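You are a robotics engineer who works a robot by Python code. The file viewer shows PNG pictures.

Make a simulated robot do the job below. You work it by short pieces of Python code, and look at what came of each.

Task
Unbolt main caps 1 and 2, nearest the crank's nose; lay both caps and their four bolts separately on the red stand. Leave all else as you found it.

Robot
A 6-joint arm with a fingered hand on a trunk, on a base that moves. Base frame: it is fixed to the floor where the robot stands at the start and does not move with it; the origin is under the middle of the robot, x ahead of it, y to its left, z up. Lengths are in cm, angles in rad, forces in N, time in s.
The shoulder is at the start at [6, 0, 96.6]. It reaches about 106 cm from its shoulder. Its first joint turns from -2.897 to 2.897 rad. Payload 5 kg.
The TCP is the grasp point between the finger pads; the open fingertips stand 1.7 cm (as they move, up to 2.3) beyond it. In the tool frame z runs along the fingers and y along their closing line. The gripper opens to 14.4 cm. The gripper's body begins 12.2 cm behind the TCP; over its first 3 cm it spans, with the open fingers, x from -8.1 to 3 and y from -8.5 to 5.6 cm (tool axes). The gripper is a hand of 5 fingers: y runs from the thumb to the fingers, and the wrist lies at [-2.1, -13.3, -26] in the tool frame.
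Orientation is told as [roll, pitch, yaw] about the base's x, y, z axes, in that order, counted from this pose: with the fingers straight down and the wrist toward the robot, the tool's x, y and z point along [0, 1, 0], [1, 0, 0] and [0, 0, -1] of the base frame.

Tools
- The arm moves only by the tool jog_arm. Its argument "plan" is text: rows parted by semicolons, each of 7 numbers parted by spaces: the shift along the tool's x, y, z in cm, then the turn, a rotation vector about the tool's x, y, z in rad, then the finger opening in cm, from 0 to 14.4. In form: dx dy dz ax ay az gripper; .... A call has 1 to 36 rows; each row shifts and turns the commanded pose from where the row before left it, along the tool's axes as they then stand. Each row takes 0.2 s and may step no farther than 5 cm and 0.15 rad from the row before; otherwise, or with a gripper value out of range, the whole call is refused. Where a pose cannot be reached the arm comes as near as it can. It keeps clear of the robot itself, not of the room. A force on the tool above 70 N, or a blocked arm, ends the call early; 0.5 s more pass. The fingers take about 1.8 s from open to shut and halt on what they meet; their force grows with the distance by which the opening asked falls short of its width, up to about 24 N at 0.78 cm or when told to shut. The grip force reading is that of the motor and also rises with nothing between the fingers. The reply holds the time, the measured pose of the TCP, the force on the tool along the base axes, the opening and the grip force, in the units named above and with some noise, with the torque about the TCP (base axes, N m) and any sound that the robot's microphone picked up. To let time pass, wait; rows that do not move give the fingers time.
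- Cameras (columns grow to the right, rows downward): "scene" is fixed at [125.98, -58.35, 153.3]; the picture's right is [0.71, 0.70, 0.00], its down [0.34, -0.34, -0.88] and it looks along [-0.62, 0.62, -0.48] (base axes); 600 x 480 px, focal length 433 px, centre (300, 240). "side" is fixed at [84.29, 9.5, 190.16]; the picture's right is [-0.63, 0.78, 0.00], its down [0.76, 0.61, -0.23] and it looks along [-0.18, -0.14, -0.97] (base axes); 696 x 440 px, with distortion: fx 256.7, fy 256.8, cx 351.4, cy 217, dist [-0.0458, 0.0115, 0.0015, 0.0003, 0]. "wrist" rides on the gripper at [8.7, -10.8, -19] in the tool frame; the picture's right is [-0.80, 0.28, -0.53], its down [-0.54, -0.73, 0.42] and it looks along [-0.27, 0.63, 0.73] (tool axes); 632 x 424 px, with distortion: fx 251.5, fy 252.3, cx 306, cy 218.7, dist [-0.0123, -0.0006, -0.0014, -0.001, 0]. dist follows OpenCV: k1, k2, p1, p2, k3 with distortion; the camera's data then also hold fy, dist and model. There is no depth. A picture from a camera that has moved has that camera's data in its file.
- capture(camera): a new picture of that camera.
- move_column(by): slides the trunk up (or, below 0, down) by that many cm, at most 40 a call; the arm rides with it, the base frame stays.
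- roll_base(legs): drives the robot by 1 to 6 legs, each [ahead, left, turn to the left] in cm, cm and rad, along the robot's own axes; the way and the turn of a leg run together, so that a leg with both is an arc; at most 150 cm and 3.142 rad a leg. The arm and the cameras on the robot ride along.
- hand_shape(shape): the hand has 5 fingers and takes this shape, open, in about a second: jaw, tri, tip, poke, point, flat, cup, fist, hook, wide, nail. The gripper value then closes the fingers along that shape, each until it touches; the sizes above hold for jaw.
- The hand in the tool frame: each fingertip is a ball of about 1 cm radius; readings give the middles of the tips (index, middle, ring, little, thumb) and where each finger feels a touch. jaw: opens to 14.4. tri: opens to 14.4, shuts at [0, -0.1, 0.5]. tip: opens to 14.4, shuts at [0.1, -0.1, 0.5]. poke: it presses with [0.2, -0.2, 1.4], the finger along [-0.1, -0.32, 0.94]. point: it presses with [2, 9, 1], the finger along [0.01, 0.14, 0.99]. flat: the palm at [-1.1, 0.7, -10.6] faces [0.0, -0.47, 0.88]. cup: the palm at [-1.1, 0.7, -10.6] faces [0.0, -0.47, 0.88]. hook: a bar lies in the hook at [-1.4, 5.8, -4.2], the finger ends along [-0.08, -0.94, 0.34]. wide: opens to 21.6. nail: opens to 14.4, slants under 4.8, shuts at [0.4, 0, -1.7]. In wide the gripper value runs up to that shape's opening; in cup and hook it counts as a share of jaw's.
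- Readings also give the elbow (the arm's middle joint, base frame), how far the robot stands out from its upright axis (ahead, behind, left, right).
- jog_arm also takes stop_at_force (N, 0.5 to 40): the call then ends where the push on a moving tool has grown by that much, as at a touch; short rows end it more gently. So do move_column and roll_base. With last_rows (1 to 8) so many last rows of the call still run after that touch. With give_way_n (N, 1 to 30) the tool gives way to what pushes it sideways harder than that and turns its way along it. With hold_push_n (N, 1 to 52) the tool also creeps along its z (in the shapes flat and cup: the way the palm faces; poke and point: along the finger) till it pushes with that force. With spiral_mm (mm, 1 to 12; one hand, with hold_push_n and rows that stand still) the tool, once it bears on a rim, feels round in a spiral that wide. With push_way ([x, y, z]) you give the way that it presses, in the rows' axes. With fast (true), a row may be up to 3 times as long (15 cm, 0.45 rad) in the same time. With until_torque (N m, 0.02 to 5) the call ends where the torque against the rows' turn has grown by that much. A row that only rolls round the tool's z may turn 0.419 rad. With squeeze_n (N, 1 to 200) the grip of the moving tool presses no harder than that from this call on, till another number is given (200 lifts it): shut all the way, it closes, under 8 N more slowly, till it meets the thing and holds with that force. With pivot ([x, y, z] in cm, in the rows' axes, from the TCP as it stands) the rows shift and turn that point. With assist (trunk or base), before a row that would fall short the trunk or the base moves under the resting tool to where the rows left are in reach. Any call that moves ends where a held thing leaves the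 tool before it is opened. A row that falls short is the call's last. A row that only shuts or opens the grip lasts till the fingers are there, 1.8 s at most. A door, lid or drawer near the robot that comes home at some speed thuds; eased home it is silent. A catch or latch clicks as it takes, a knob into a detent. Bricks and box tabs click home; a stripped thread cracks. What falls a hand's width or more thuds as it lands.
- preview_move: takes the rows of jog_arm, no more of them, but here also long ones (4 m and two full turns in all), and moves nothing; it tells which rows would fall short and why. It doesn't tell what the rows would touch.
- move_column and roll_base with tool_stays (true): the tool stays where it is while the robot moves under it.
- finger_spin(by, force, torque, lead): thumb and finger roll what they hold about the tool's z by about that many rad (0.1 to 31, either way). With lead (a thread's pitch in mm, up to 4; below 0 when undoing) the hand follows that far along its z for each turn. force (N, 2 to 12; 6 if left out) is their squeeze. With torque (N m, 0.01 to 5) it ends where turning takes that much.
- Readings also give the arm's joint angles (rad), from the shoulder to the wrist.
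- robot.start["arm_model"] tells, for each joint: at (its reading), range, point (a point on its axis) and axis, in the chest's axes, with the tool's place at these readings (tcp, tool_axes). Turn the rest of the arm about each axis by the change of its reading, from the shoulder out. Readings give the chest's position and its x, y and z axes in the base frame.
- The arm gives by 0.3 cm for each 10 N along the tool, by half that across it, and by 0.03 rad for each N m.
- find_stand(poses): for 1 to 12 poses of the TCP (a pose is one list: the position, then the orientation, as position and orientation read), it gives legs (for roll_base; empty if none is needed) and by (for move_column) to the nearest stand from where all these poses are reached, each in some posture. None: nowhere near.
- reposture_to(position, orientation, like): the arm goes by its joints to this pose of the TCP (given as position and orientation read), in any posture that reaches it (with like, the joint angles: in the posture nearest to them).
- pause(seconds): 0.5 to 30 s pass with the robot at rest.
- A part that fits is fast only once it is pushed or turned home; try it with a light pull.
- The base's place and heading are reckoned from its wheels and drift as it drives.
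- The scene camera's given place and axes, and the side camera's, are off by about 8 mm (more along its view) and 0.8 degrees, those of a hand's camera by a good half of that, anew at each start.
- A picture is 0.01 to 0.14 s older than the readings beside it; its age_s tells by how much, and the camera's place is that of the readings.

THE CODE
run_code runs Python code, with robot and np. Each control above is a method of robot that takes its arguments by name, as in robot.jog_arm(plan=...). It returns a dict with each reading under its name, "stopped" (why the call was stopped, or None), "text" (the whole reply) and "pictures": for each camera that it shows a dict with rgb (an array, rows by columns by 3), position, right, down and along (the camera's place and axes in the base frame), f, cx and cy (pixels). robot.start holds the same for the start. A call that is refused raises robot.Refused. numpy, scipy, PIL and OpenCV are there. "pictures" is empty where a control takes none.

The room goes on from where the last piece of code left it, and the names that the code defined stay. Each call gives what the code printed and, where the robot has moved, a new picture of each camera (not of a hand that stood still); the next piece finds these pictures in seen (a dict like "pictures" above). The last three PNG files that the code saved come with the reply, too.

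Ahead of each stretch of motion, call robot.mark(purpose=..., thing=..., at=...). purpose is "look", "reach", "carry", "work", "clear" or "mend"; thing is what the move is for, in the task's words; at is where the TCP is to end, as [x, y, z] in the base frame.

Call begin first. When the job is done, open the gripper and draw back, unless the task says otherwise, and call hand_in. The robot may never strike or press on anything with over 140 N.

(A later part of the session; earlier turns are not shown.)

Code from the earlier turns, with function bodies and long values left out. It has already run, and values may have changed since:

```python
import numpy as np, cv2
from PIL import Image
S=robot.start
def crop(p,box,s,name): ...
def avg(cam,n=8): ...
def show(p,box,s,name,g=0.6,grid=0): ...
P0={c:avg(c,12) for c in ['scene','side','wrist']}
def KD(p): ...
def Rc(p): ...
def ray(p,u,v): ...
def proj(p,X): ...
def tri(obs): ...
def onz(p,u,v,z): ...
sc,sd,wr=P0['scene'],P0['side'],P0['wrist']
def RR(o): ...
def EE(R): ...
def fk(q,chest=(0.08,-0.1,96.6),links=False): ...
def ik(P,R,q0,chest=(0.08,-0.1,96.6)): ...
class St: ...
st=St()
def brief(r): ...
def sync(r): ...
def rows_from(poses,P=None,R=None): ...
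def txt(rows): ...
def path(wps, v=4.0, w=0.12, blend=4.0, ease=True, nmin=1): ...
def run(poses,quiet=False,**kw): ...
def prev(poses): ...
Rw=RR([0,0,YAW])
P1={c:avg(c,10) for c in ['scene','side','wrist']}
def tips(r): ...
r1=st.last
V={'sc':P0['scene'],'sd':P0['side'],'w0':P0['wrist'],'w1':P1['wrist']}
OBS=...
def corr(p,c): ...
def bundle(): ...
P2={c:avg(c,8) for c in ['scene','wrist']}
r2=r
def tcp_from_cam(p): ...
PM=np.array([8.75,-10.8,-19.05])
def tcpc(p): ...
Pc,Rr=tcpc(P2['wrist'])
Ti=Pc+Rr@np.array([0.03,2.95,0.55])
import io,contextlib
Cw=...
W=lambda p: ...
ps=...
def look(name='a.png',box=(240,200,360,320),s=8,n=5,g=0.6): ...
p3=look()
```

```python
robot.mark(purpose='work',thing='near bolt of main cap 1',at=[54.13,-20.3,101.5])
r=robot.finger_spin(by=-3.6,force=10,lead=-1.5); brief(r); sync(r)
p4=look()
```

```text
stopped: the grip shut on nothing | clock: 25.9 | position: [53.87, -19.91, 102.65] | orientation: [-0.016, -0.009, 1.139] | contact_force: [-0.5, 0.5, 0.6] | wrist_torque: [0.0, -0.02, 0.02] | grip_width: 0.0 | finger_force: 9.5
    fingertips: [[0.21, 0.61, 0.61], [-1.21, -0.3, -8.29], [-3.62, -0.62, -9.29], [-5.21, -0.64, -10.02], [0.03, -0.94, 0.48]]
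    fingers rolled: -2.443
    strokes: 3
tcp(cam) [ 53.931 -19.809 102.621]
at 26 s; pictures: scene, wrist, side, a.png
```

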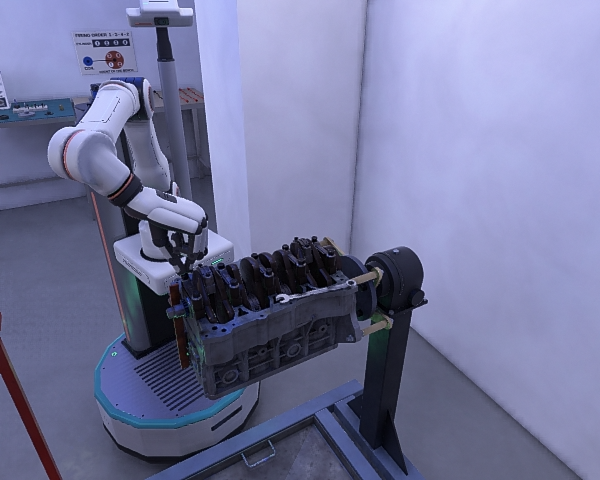

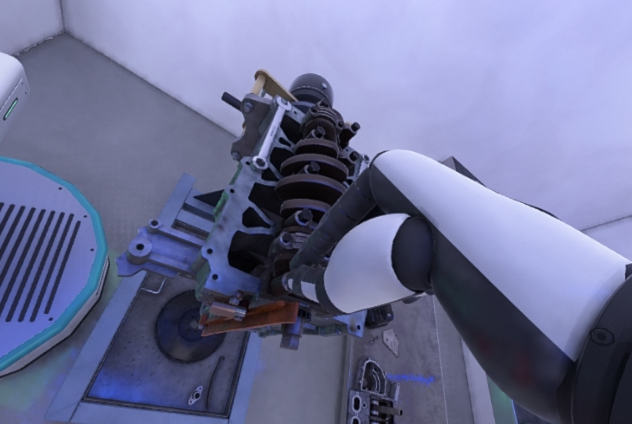

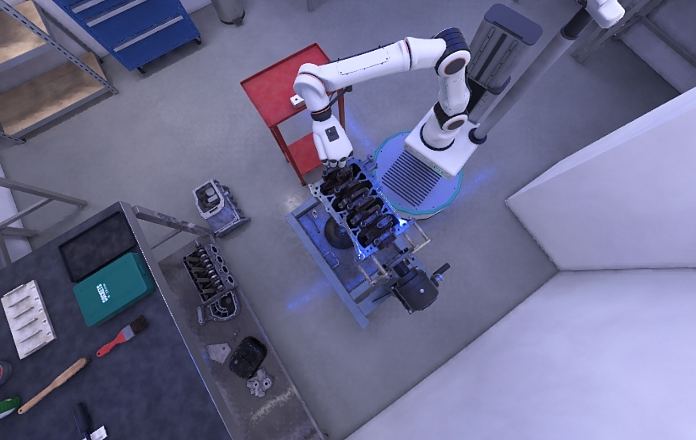

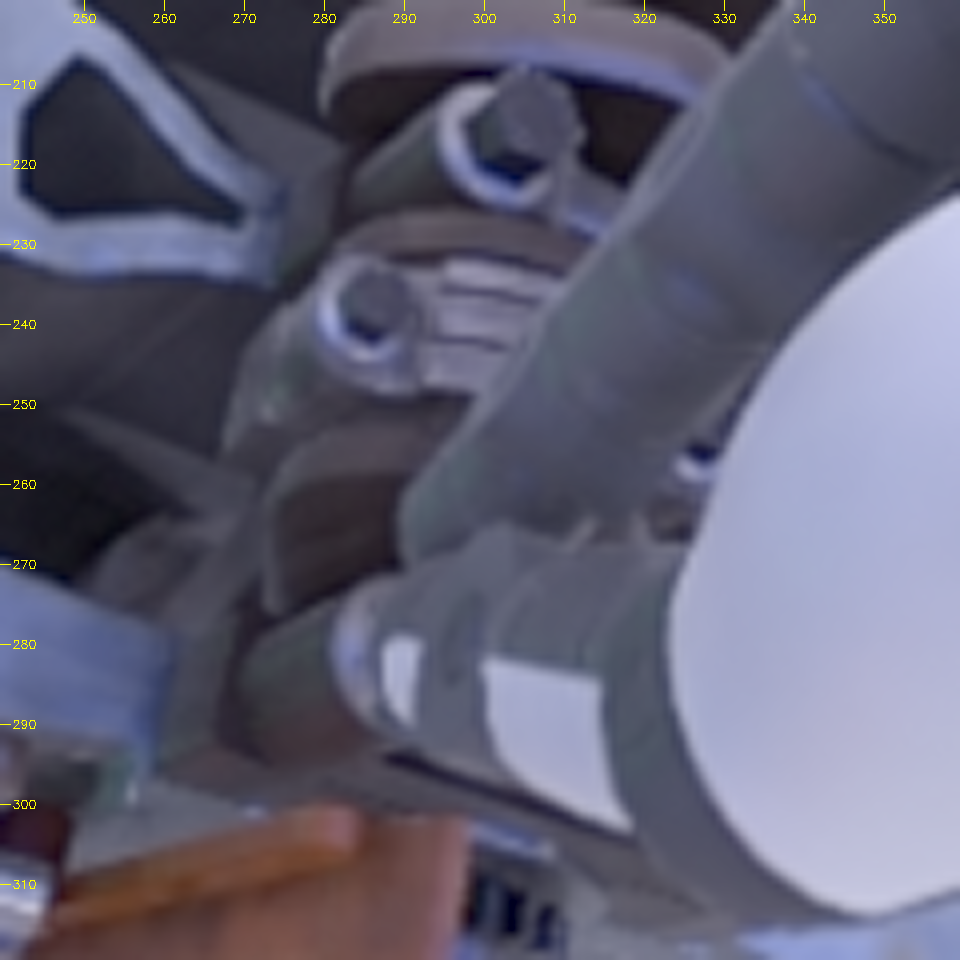

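```python
print(r['text']); r4=r
s4=avg('scene',8)
show(s4,(155,235,235,305),13,'a.png',grid=10)
show(p4,(190,90,370,250),6,'b.png',grid=10,g=0.7)
show(p4,(110,220,380,360),4,'c.png',grid=10,g=0.7)
```

```text
clock: 25.9
position: [53.87, -19.91, 102.65]
orientation: [-0.016, -0.009, 1.139]
contact_force: [-0.5, 0.5, 0.6]
wrist_torque: [0.0, -0.02, 0.02]
grip_width: 0.0
finger_force: 9.5
shape: tip
fingertips: [[0.21, 0.61, 0.61], [-1.21, -0.3, -8.29], [-3.62, -0.62, -9.29], [-5.21, -0.64, -10.02], [0.03, -0.94, 0.48]]
joint angles: [0.644, 0.279, 0.0, 1.408, 0.007, 1.946, -2.454]
elbow: [16.7, -8.21, 129.48]
trunk travel left (down, up): [-37.5, 21.5]
robot x, y, heading: [-0.04, -0.35, -0.002]
stands out: [63.1, 31.9, 31.9, 39.5]
chest position: [0.03, 0.09, 96.45]
chest axes: [[1.0, 0.0, -0.0008], [0.0, 1.0, 0.0004], [0.0008, -0.0004, 1.0]]
fingers rolled: -2.443
strokes: 3
stopped: the grip shut on nothing
at 27 s; pictures: a.png, b.png, c.png
```

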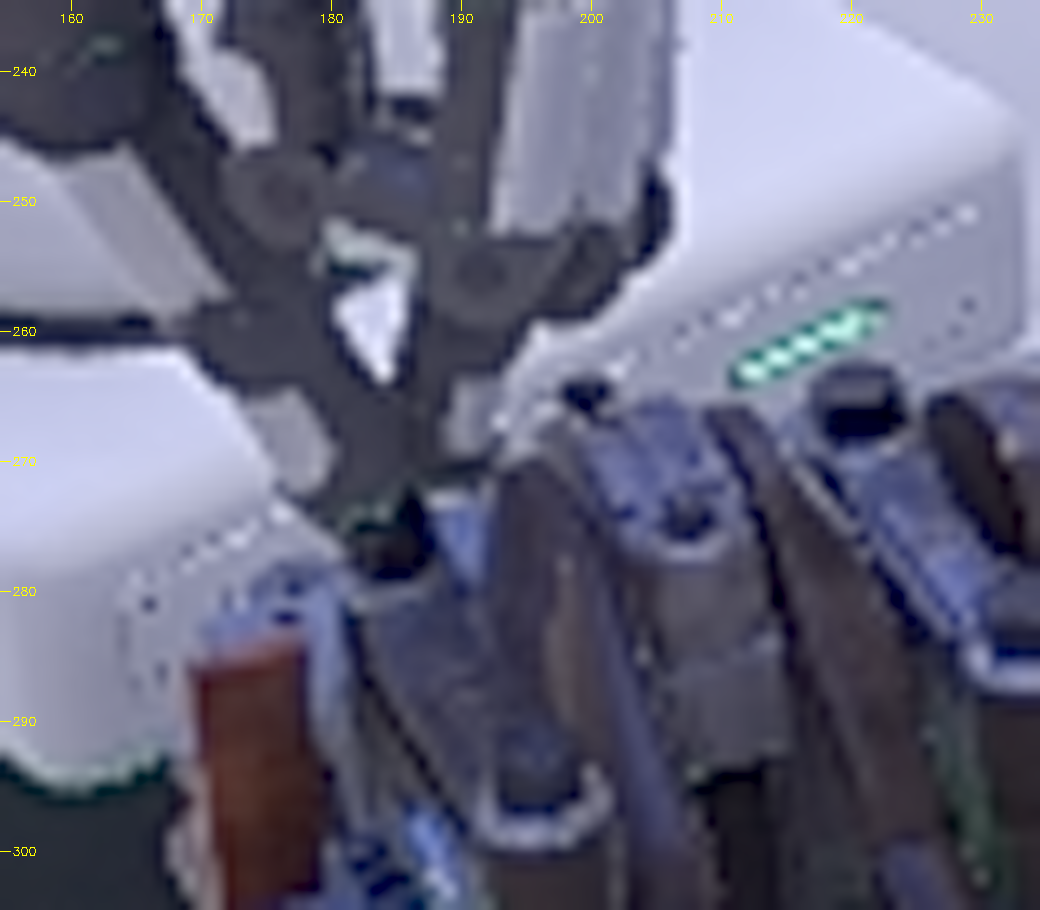

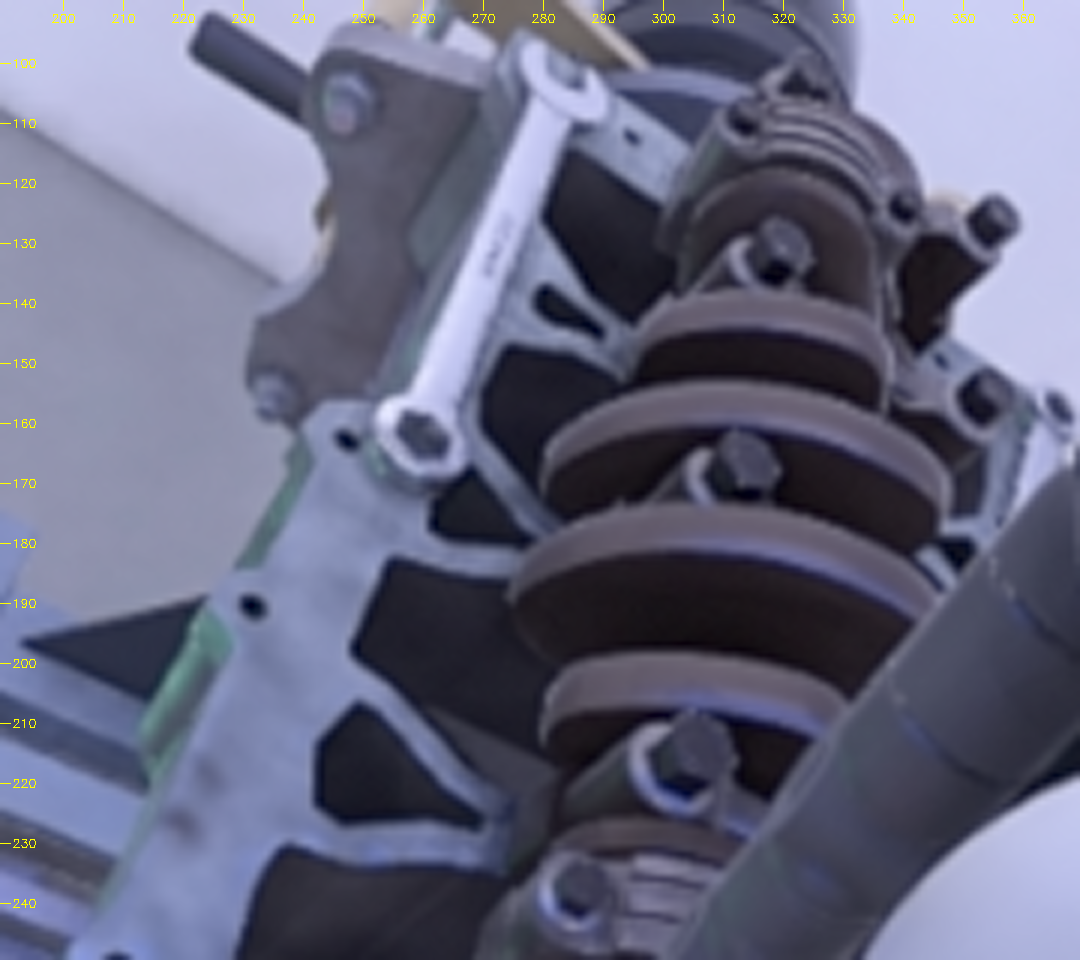

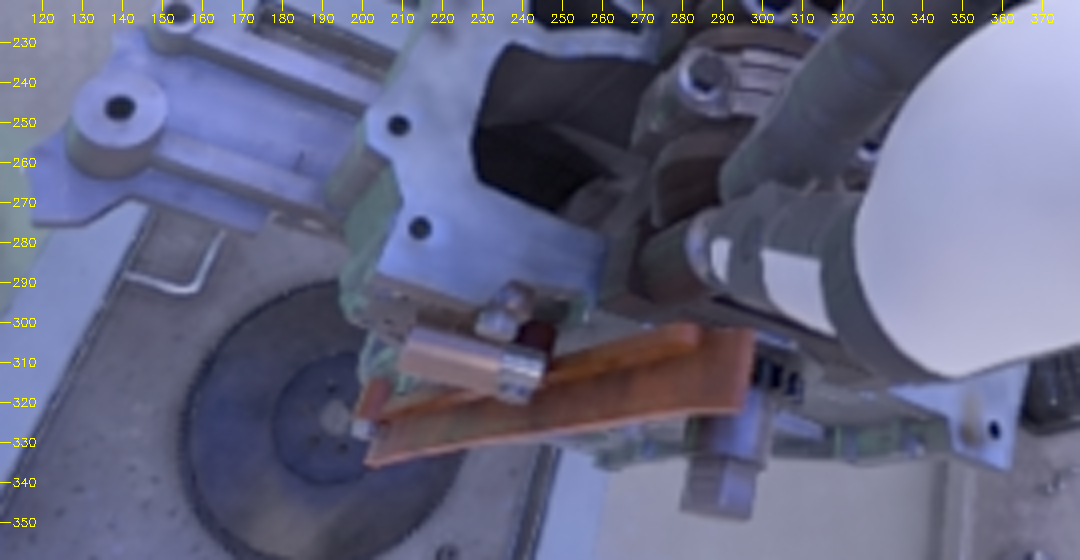

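```python
V['w4']=p4
for n,uv in {'2a':(306,213.7),'3a':(314.3,166),'4a':(320,130),'5b':(355.7,125),'n1':(209,250.7),'n2':(214.5,276.5),'n3':(231.6,190.5),'m1':(139.4,246.3),'h3':(358,326.8)}.items(): OBS[n]['w4']=uv
Csc,Csd,Cw,PT=bundle()
for k in ['1a','1b','2a','2b','h1']: print(k,PT[k])
st.P,st.R=tcpc(p4); st.g=0
robot.mark(purpose='mend',thing='near bolt of main cap 1',at=[54.13,-20.25,103.0])
ps=path([((54.0,-20.0,103.4),RR([0,0,0.75]),2.5),((54.13,-20.25,103.0),Rw,3.6)],w=0.14)
r=run(ps)
p5=look()
```

```text
res 1a w2 [-1.028  0.303]
res 2a w1 [ 0.988 -0.138]
res 3a w1 [1.284 0.082]
res 4a w1 [0.913 0.047]
res 4b w1 [1.    0.241]
res 5b w2 [-0.502 -1.06 ]
res n2 w1 [1.034 0.048]
res n3 w1 [1.087 0.107]
res m2 w1 [1.202 0.143]
res h6 w1 [0.919 0.273]
known w2 [0.454 0.522]
known sc [-0.641  0.404]
[[ 0.166  0.654  3.185  0.429  0.345  0.148]
 [ 0.612 -0.004  0.049  0.105  0.305  0.206]
 [-0.193 -0.203 -0.872  0.397 -0.584  0.278]]
sd 1a [0.048 0.053 0.178]
1a [ 54.046 -20.065 101.067]
1b [ 60.943 -21.868 101.066]
2a [ 56.053 -12.365 101.054]
2b [ 62.988 -14.174 101.048]
h1 [ 68.231 -21.162  95.4  ]
stopped: None | clock: 29.9 | position: [54.15, -20.34, 103.08] | orientation: [-0.002, -0.002, -0.262] | contact_force: [0.1, -0.2, 0.7] | wrist_torque: [0.0, -0.04, 0.01] | grip_width: 3.49 | finger_force: 0.1
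    fingertips: [[0.0, 2.69, 0.62], [-1.21, -0.56, -6.73], [-3.64, -1.01, -7.93], [-5.14, -1.24, -8.65], [0.02, -2.88, 0.45]]
    joints allow a turn about the tool's z of: [2.443, -1.745]
tcp(cam) [ 54.223 -20.202 103.049]
at 30 s; pictures: scene, wrist, side, a.png
```

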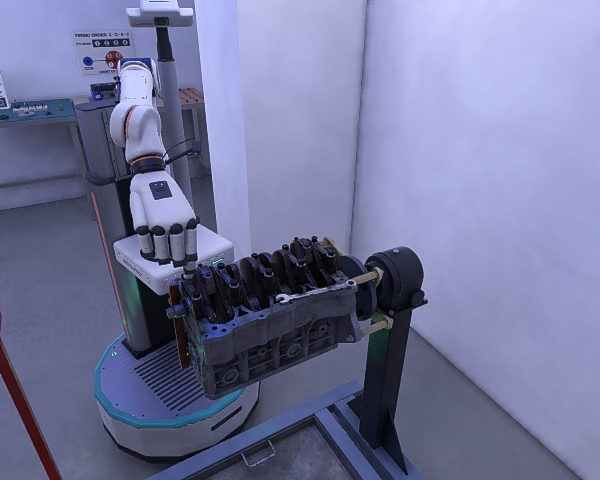

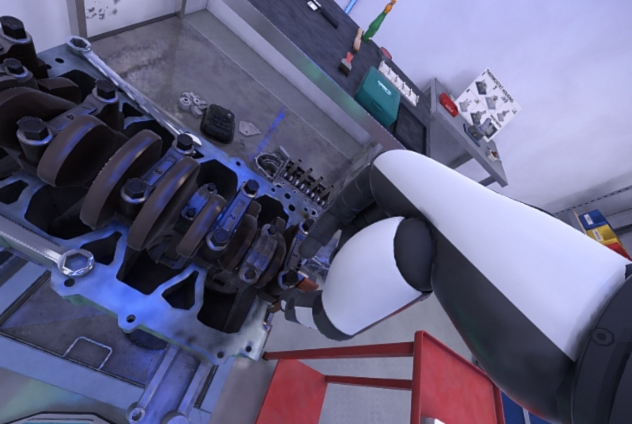

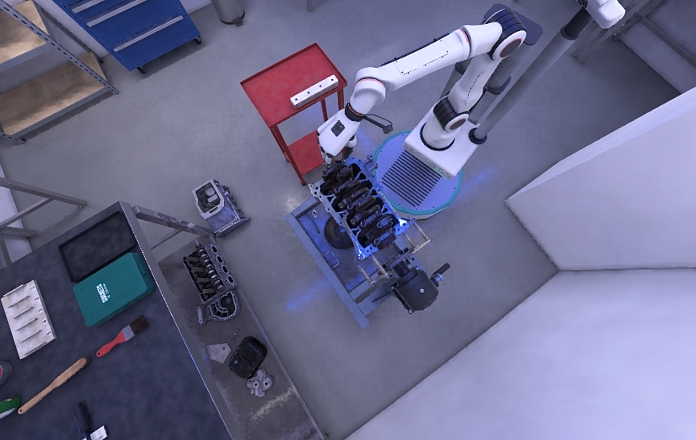

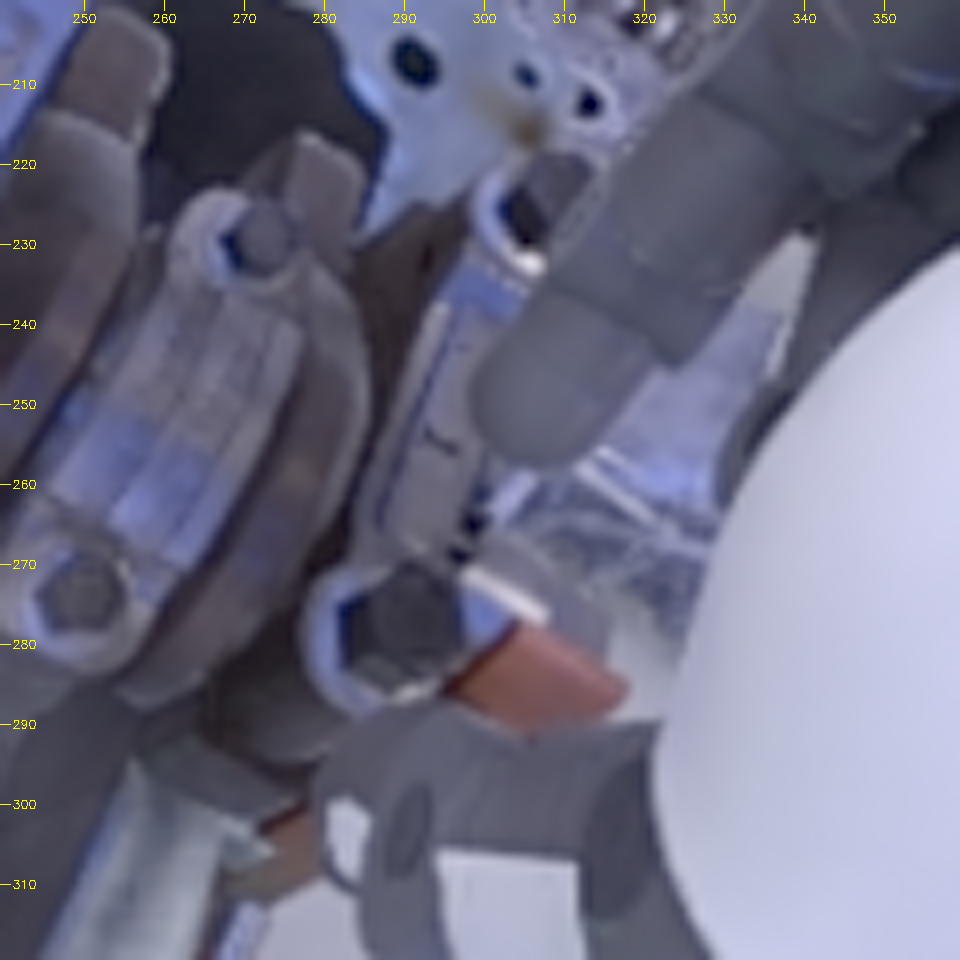

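```python
def rect(p,c,z,half,ppc=60,lo=None,hi=None,g=0.7,grid=True,hy=None):
    # top view: picture right = -y, up = +x
    hy=hy or half
    n=int(2*half*ppc); m=int(2*hy*ppc)
    xs=c[0]+half-(np.arange(n)+.5)/ppc; ys=c[1]+hy-(np.arange(m)+.5)/ppc
    X,Y=np.meshgrid(xs,ys,indexing='ij'); uv=proj(p,np.c_[X.ravel(),Y.ravel(),np.full(X.size,z)]).reshape(n,m,2).astype(np.float32)
    a=cv2.remap(np.asarray(p['rgb'],np.float32),uv[...,0],uv[...,1],cv2.INTER_CUBIC)
    lo=np.percentile(a,1) if lo is None else lo; hi=np.percentile(a,99) if hi is None else hi
    a=(np.clip((a-lo)/(hi-lo),0,1)**g*255).astype(np.uint8).copy()
    if grid:
        for x in range(int(np.ceil(c[0]-half)),int(c[0]+half)+1):
            Yp=int((c[0]+half-x)*ppc); cv2.line(a,(0,Yp),(8,Yp),(255,255,0),1); cv2.putText(a,str(x),(10,Yp+4),0,0.35,(255,255,0),1)
        for y in range(int(np.ceil(c[1]-hy)),int(np.floor(c[1]+hy))+1):
            Xp=int((c[1]+hy-y)*ppc); cv2.line(a,(Xp,0),(Xp,8),(255,255,0),1); cv2.putText(a,str(y),(Xp-10,20),0,0.35,(255,255,0),1)
    return a
p5=avg('wrist',16)
ims=[rect(W(p),PT['1a'],101.06,1.6,100,lo=10,hi=70) for p in (P1['wrist'],P2['wrist'],p3,p5)]
Image.fromarray(np.hstack(ims)).save('a.png')
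rows=[np.hstack([rect(W(p),PT[k],101.06,1.6,100,lo=10,hi=110) for p in (P1['wrist'],P2['wrist'],p5)]) for k in ('1b','2a','2b')]
Image.fromarray(np.vstack(rows)).save('b.png')
Image.fromarray(np.vstack([rect(W(p),(54,5),96.2,6,45,hy=13,lo=0,hi=255) for p in (P1['wrist'],p4)])).save('c.png')
```

```text
at 30 s; pictures: a.png, b.png, c.png
```

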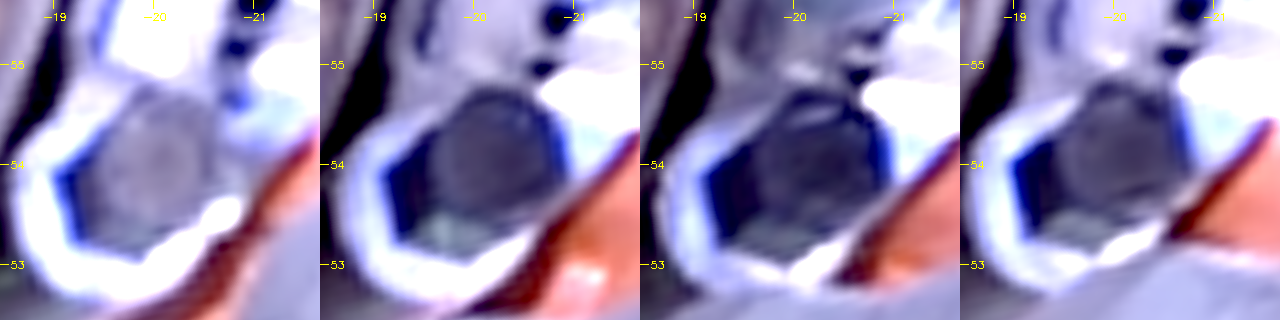

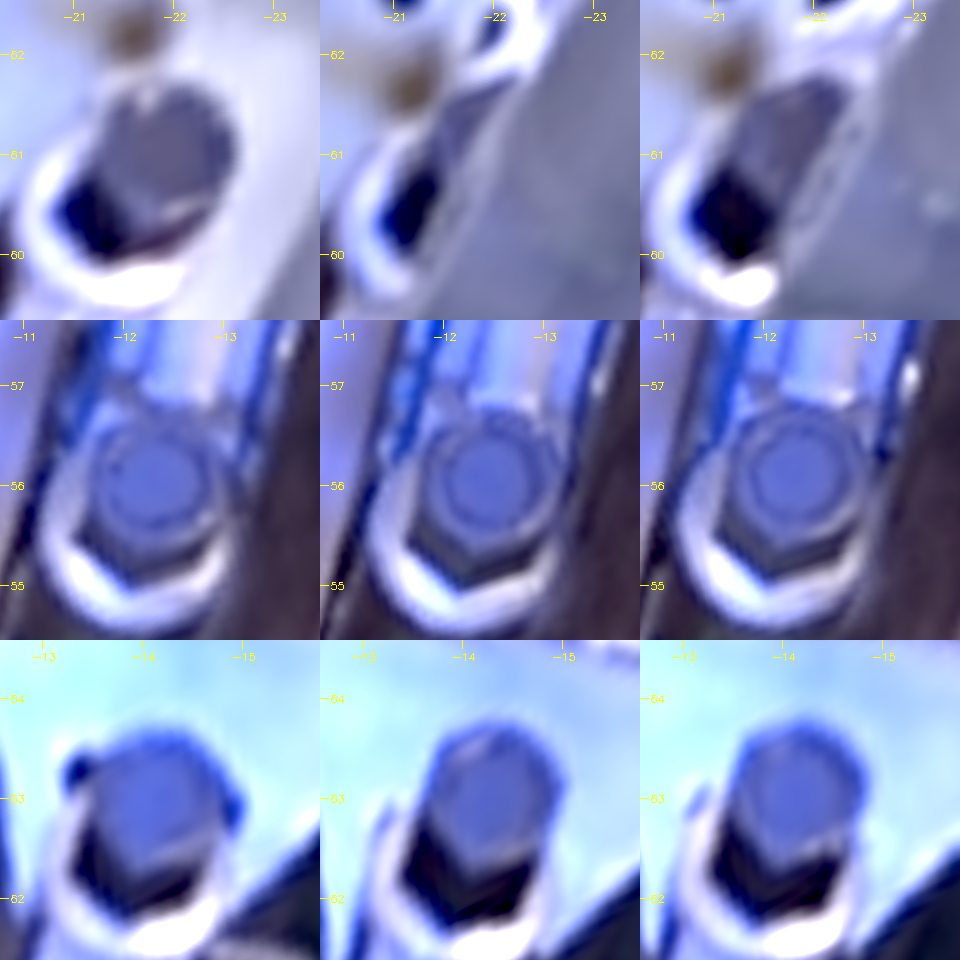

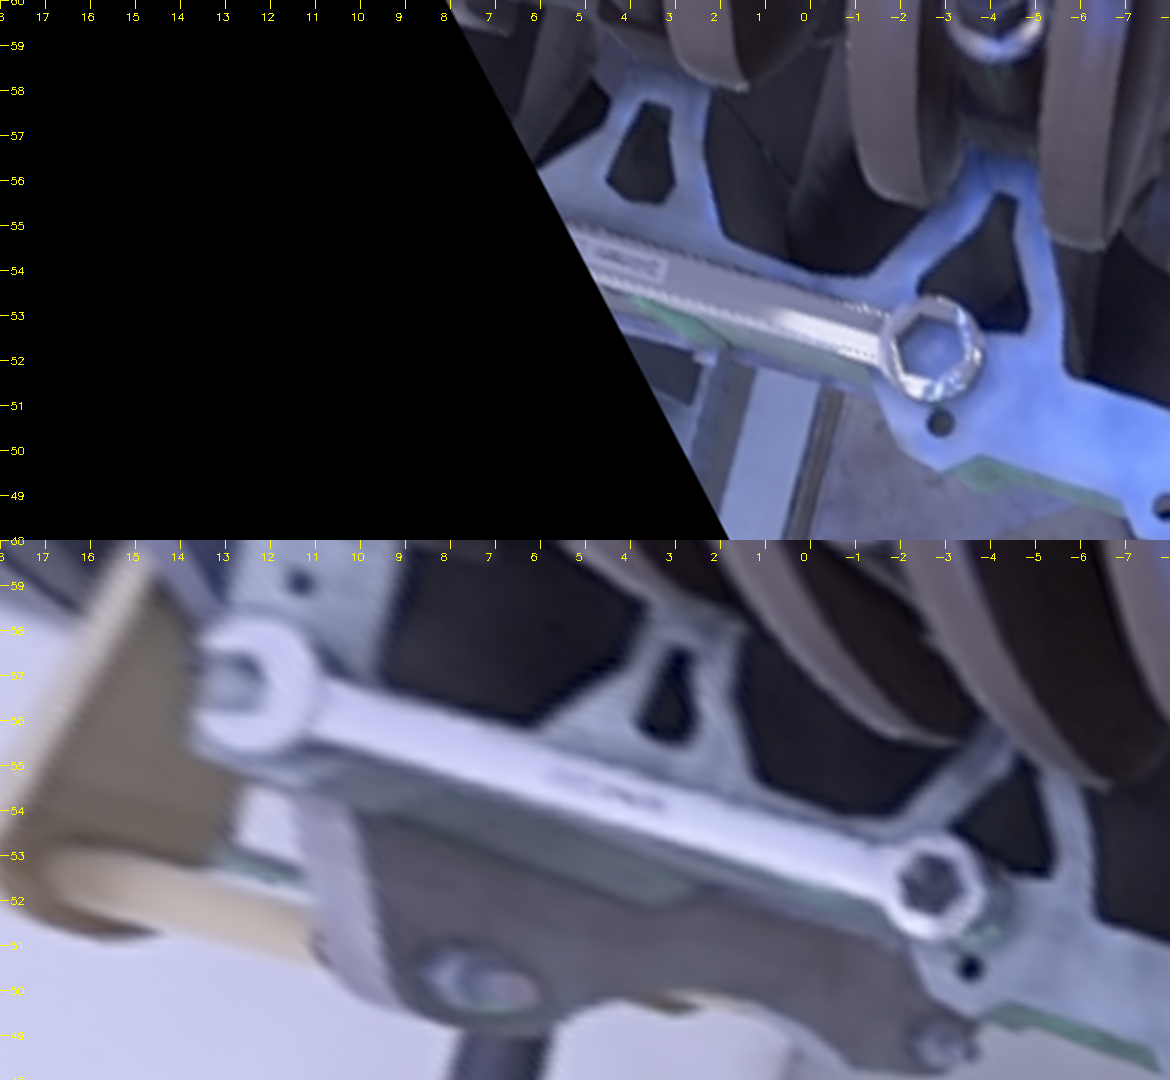

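```python
Image.fromarray(np.vstack([rect(W(p),(72.5,1.5),96.2,4,52,hy=11,lo=0,hi=255,g=1) for p in (P1['wrist'],P2['wrist'],p5)])).save('a.png')
Image.fromarray(np.vstack([rect(corr(sc,Csc),(72.5,1.5),96.2,4,52,hy=11,lo=0,hi=255,g=1),rect(corr(sd,Csd),(72.5,1.5),96.2,4,52,hy=11,lo=0,hi=255,g=1),rect(corr(sd,Csd),(54.5,4.5),96.2,4,52,hy=11,lo=0,hi=255,g=1)])).save('b.png')
A=np.hstack([rect(W(p),(52.4,-2.7),96.2,1.8,80,lo=0,hi=255,g=1) for p in (P1['wrist'],P2['wrist'],p5,p4)])
B_=np.hstack([rect(W(p),(54,4.3),96.2,1.8,80,lo=40,hi=230,g=1) for p in (P1['wrist'],P2['wrist'],p5,p4)])
C_=np.hstack([rect(W(p),(74.5,9.2),96.2,1.8,80,lo=0,hi=255,g=1) for p in (P1['wrist'],P2['wrist'],p5,p4)])
Image.fromarray(np.vstack([A,B_,C_])).save('c.png')
```

```text
at 30 s; pictures: a.png, b.png, c.png
```

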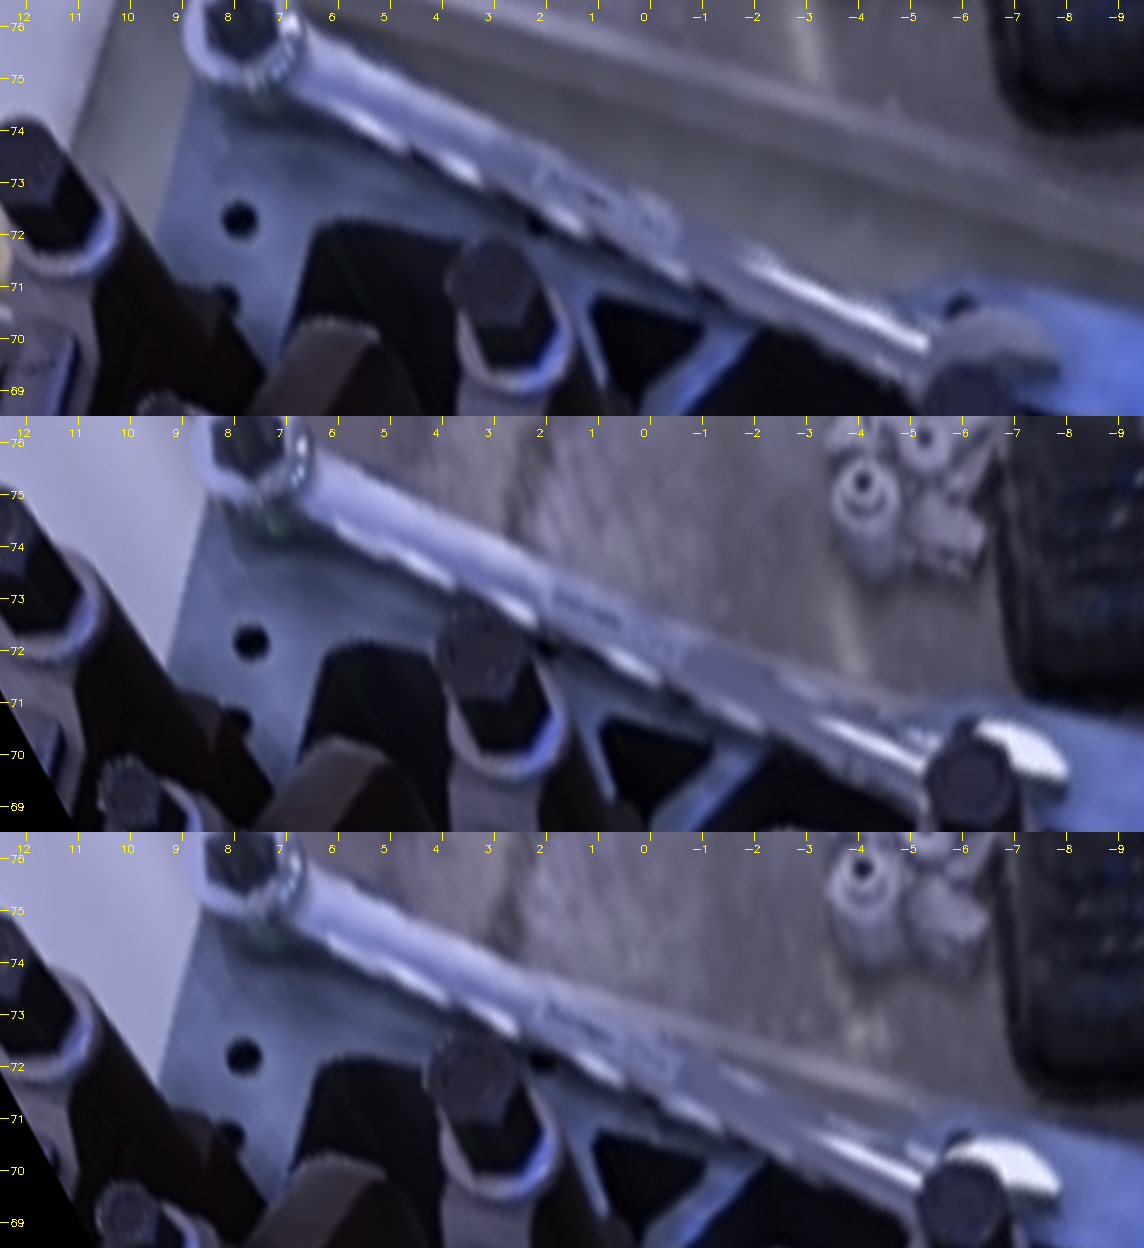

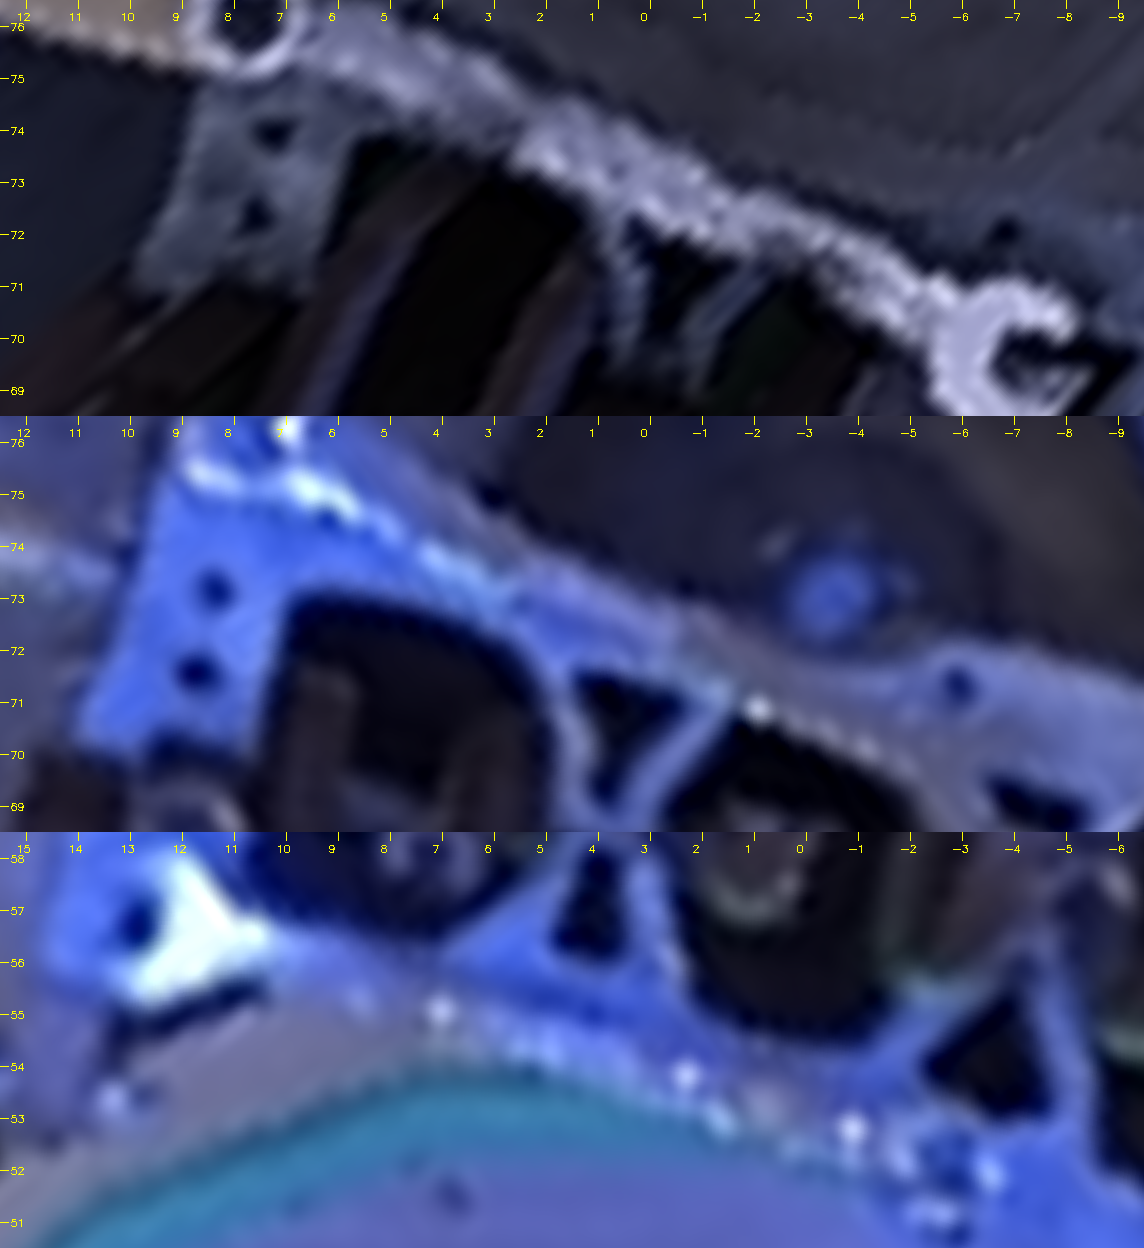

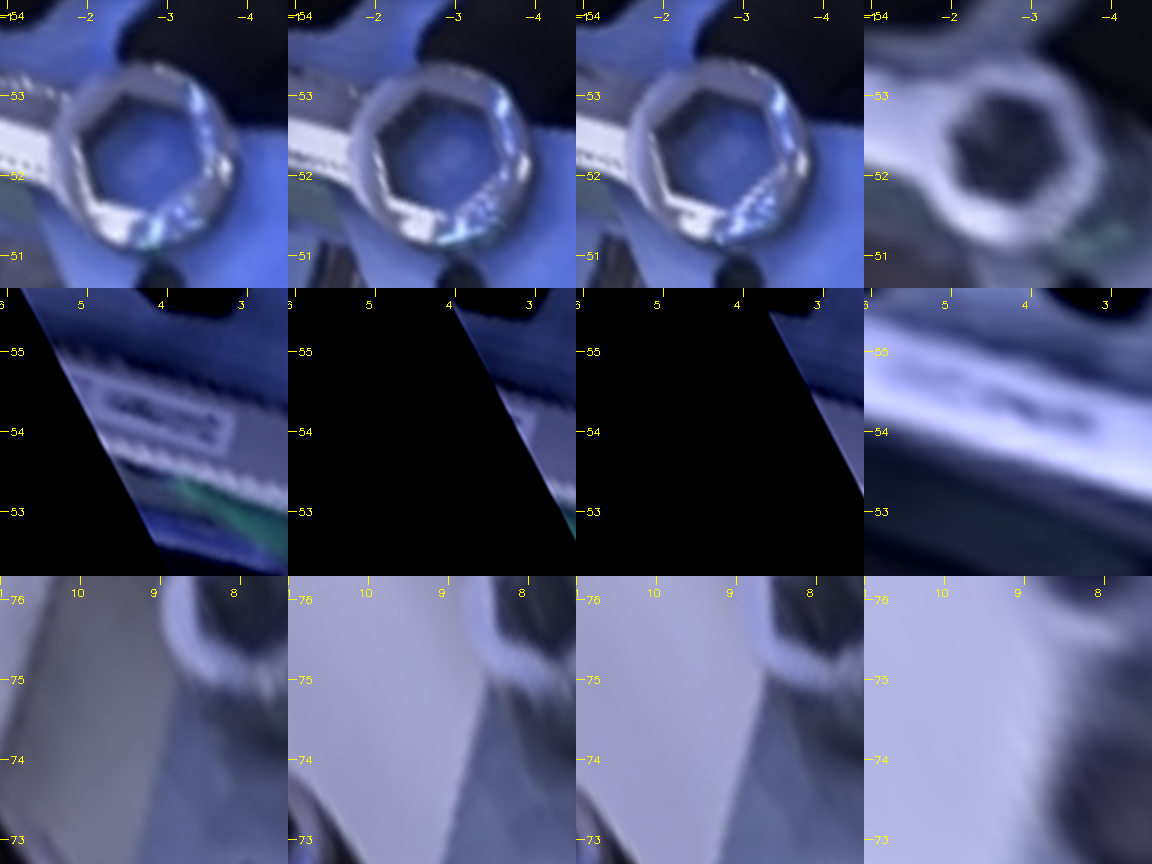

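```python
def rect_plane(p,O,U,Vv,ur,vr,ppc=40,g=0.7):
    us=np.arange(ur[0],ur[1],1/ppc); vs=np.arange(vr[0],vr[1],1/ppc)
    Vg,Ug=np.meshgrid(vs,us,indexing='ij'); X=O+Ug.ravel()[:,None]*U+Vg.ravel()[:,None]*Vv
    uv=proj(p,X).reshape(len(vs),len(us),2).astype(np.float32)
    a=cv2.remap(np.asarray(p['rgb'],np.float32),uv[...,0],uv[...,1],cv2.INTER_CUBIC)
    a=(np.clip(a/255,0,1)**g*255).astype(np.uint8).copy()
    for u in range(int(np.ceil(ur[0])),int(ur[1])):
        x=int((u-ur[0])*ppc); cv2.line(a,(x,0),(x,8),(255,255,0),1); cv2.putText(a,str(u),(x-8,20),0,0.35,(255,255,0),1)
    for v in range(int(np.ceil(vr[0])),int(vr[1])):
        y=int((v-vr[0])*ppc); cv2.line(a,(0,y),(8,y),(255,255,0),1); cv2.putText(a,str(v),(10,y+4),0,0.35,(255,255,0),1)
    return a
Pq,Rq=tcpc(p4)
Image.fromarray(rect_plane(corr(s4,Csc),Pq,Rq[:,1],Rq[:,2],(-14,10),(-18,4))).save('a.png')
qn=st.last['joint angles']
def hand_for(b,hd,L=11.7):
    h=np.radians(hd); return np.array([b[0]+L*np.cos(h),b[1]+L*np.sin(h),101.1]),RR([0,0,h+np.pi/2])
print('pick',ik(np.array([71,-3.6,96.4]),RR([0,0,-.43]),qn))
for k,hs in {'1b':(-78,-18,20,42),'2b':(-76,-16,20,44),'1a':(132,160,192,230),'2a':(142,172,200,232)}.items():
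    q=qn
    for h in hs:
        P,R=hand_for(PT[k],h); q,e=ik(P,R,q); print(k,h,P,q,e)
```

```text
pick (array([-0.001,  0.217,  0.   ,  1.642, -0.61 ,  0.839,  0.433]), 0.0)
1b -78 [ 63.375 -33.312 101.1  ] [ 0.707  0.404  0.     1.274  0.201  1.302 -1.446] 0.0
1b -18 [ 72.07  -25.483 101.1  ] [ 0.552  1.063  0.     0.206 -0.243  2.42  -2.507] 2.96
1b 20 [ 71.937 -17.866 101.1  ] [ 0.38   0.881  0.     0.537 -0.412  2.467 -3.002] 7.62
1b 42 [ 69.638 -14.039 101.1  ] [ 0.235  0.669  0.     0.892 -0.418  2.217 -3.002] 13.44
2b -76 [ 65.819 -25.527 101.1  ] [ 0.577  0.332  0.     1.374  0.207  1.211 -1.342] 0.0
2b -16 [ 74.235 -17.399 101.1  ] [ 0.437  1.06   0.     0.206 -0.211  2.376 -2.406] 1.93
2b 20 [ 73.982 -10.173 101.1  ] [ 0.288  0.954  0.     0.409 -0.444  2.571 -3.002] 5.85
2b 44 [ 71.404  -6.047 101.1  ] [ 0.139  0.713  0.     0.818 -0.406  2.277 -3.002] 11.71
1a 132 [ 46.217 -11.37  101.1  ] [ 0.017  0.105  0.     1.665 -1.311  2.344  1.502] 0.0
1a 160 [ 43.052 -16.063 101.1  ] [ 0.07  -0.147  0.     1.936 -1.224  1.895  1.315] 0.0
1a 192 [ 42.602 -22.497 101.1  ] [ 0.303 -0.333  0.     2.102 -0.991  1.307  0.904] 0.0
1a 230 [ 46.525 -29.027 101.1  ] [ 0.653 -0.241  0.     2.024 -0.258  0.831 -0.15 ] 0.0
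2a 142 [ 46.834  -5.162 101.1  ] [-0.14   0.08   0.     1.693 -1.305  2.325  1.502] 0.0
2a 172 [ 44.467 -10.737 101.1  ] [-0.073 -0.187  0.     1.974 -1.213  1.844  1.286] 0.0
2a 200 [ 45.059 -16.367 101.1  ] [ 0.139 -0.346  0.     2.112 -1.002  1.326  0.916] 0.0
2a 232 [ 48.85  -21.585 101.1  ] [ 0.453 -0.297  0.     2.072 -0.413  0.862  0.082] 0.0
at 30 s; pictures: a.png
```

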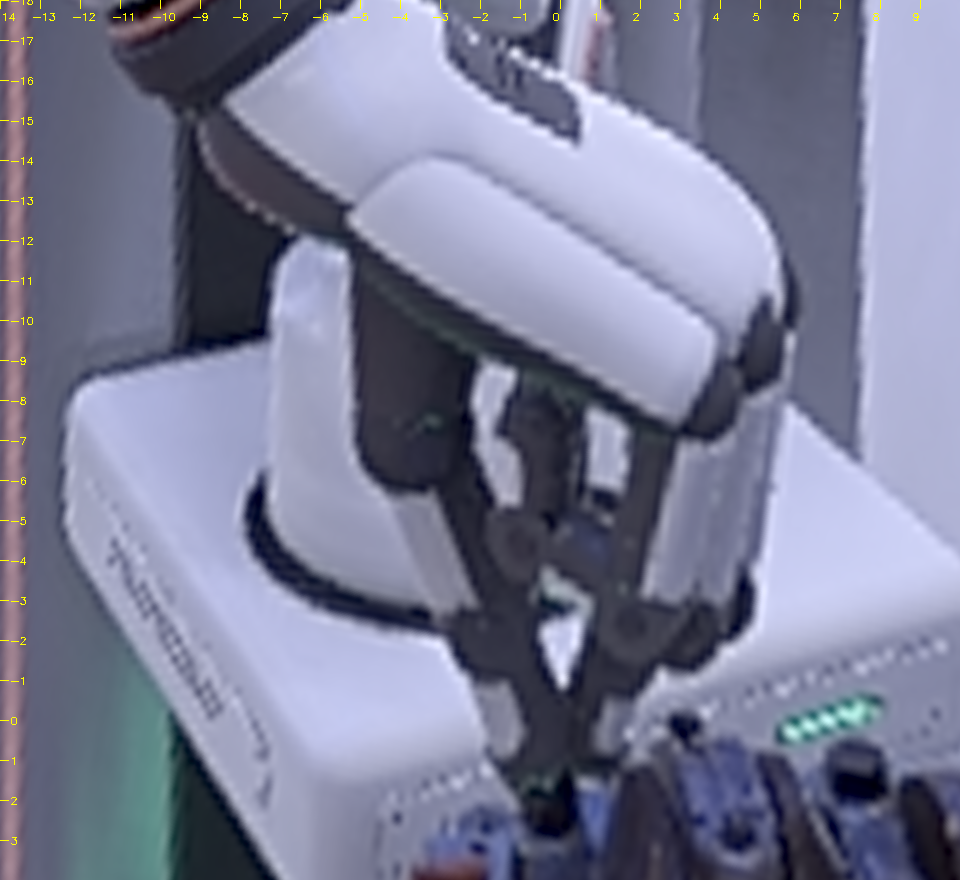

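```python
def yawrange(posef,a0,ch,step=5,lim=260):
    out=[]
    P,R=posef(a0); q0_,e=ik(P,R,qn,ch)
    if e>0.05: return None
    for sg in (-1,1):
        q=q0_;a=a0
        while abs(a-a0)<lim:
            P,R=posef(a+sg*step); q2,e=ik(P,R,q,ch)
            if e>0.05 or np.abs(q2-q).max()>0.35 or q2[3]<0.3: break
            q=q2;a+=sg*step
        out.append(a)
    return out
for dz in (0,10,20):
    ch=(0,0.1,96.45+dz)
    print(dz,'spanner',{k:yawrange(lambda h:hand_for(PT[k],h),a0,ch,lim=120) for k,a0 in (('1b',-78),('2b',-76),('1a',212),('2a',212))})
    print(dz,'fingers',{k:yawrange(lambda y:(PT[k]+[0,0,.5],RR([0,0,np.radians(y)])),-15,ch,10,180) for k in ('1a','1b','2a','2b')})
```

```text
0 spanner {'1b': [-198, -43], '2b': [-196, -31], '1a': [107, 332], '2a': [117, 332]}
0 fingers {'1a': [-155, 85], '1b': [-145, 85], '2a': [-145, 95], '2b': [-135, 95]}
10 spanner {'1b': [-198, -28], '2b': [-196, -16], '1a': [92, 332], '2a': [92, 332]}
10 fingers {'1a': [-15, -15], '1b': [-15, -15], '2a': [-15, -15], '2b': [-15, -15]}
20 spanner {'1b': [-123, -13], '2b': [-116, -1], '1a': [92, 222], '2a': [92, 232]}
20 fingers {'1a': [-15, -15], '1b': [-15, -15], '2a': [-15, -15], '2b': [-15, -15]}
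at 30 s; pictures: none, as the robot has not moved
```

```python
from scipy.ndimage import map_coordinates, gaussian_filter
from scipy.optimize import minimize
def hexpts(c,th,z,af=1.4):
    a=th+np.arange(7)*np.pi/3; return np.c_[c[0]+af/np.sqrt(3)*np.cos(a),c[1]+af/np.sqrt(3)*np.sin(a),np.full(7,z)]
def hexedges(p,c,th,zt,h,af):
    top=hexpts(c,th,zt-0.06,af); bot=hexpts(c,th,zt-h,af); E=[]
    vis=[]
    for i in range(6):
        m=(bot[i]+bot[i+1])/2; n=m[:2]-np.array(c[:2]); vis.append(n@(p['position'][:2]-m[:2])>0)
    for i in range(6):
        if vis[i]: E.append((bot[i],bot[i+1],1.0))
        else: E.append((top[i],top[i+1],1.0))
        if vis[i]!=vis[i-1]: E.append((top[i],bot[i],0.6))
    return E
def hexscore(p,L,c,th,zt,h,af):
    s=0
    for a,b,wt in hexedges(p,c,th,zt,h,af):
        t=np.linspace(.12,.88,7)[:,None]; uv=proj(p,a+(b-a)*t); d=uv[-1]-uv[0]; ln=np.linalg.norm(d); n=np.array([-d[1],d[0]])/(ln+1e-9)
        f=lambda q:np.array([map_coordinates(L[k],[q[:,1],q[:,0]],order=3,prefilter=False) for k in range(3)])
        g=np.linalg.norm(f(uv+.7*n)-f(uv-.7*n),axis=0)
        s+=wt*np.sqrt(ln)*np.mean(np.sqrt(g+1e-3))
    return s
from scipy.ndimage import spline_filter
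def hexfit(p,c,zt=101.06,h=0.9,af=1.4,th0=None,rad=0.25):
    L=[spline_filter(np.log(np.asarray(p['rgb'],float)[...,k]+25)) for k in range(3)]
    best=None
    for t in (np.radians(np.arange(0,60,12)) if th0 is None else [np.radians(th0)]):
        x0=np.array([c[0],c[1],t]); sim=np.vstack([x0,x0+[.1,0,0],x0+[0,.1,0],x0+[0,0,.1]])
        s=minimize(lambda x:-hexscore(p,L,x[:2],x[2],zt,h,af)+10*max(0,np.hypot(x[0]-c[0],x[1]-c[1])-rad),x0,method='Nelder-Mead',options={'initial_simplex':sim,'xatol':3e-3,'fatol':1e-3})
        if best is None or s.fun<best.fun: best=s
    return best.x[:2],np.degrees(best.x[2])%60,-best.fun
def hexdraw(p,c,th,zt=101.06,h=0.9,af=1.4,s=9,half=17):
    u,v=np.round(proj(p,[c[0],c[1],zt-h/2])[0]).astype(int); x0,y0=u-half,v-half
    a=show(p,(x0,y0,u+half,v+half),s,'/tmp/t.png')
    for A,B_,w_ in hexedges(p,c,np.radians(th),zt,h,af):
        q=((proj(p,[A,B_])-[x0,y0]+.5)*s).astype(int); cv2.line(a,tuple(q[0].tolist()),tuple(q[1].tolist()),(255,0,0),1)
    return a
rows=[]
for p in (P1['wrist'],P2['wrist'],p5):
    row=[]
    for k in ('1a','1b','2a','2b'):
        c,th,sc_=hexfit(W(p),PT[k]); print(k,c,round(th,1),round(sc_,1)); row.append(hexdraw(W(p),c,th))
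    rows.append(np.hstack(row))
Image.fromarray(np.vstack(rows)).save('a.png')
```

```text
1a [ 54.05  -20.132] 10.6 13.3
1b [ 61.05  -21.993] 36.9 14.1
2a [ 56.043 -12.367] 46.7 12.0
2b [ 63.034 -14.188] 43.6 15.0
1a [ 54.052 -20.299] 7.8 15.3
1b [ 60.879 -21.707] 42.7 7.9
2a [ 56.084 -12.493] 47.9 14.4
2b [ 63.082 -14.322] 38.5 17.1
1a [ 54.138 -20.138] 8.8 14.5
1b [ 61.127 -21.991] 41.3 11.5
2a [ 56.146 -12.366] 48.5 13.6
2b [ 63.109 -14.172] 43.7 16.8
at 30 s; pictures: t.png, a.png
```

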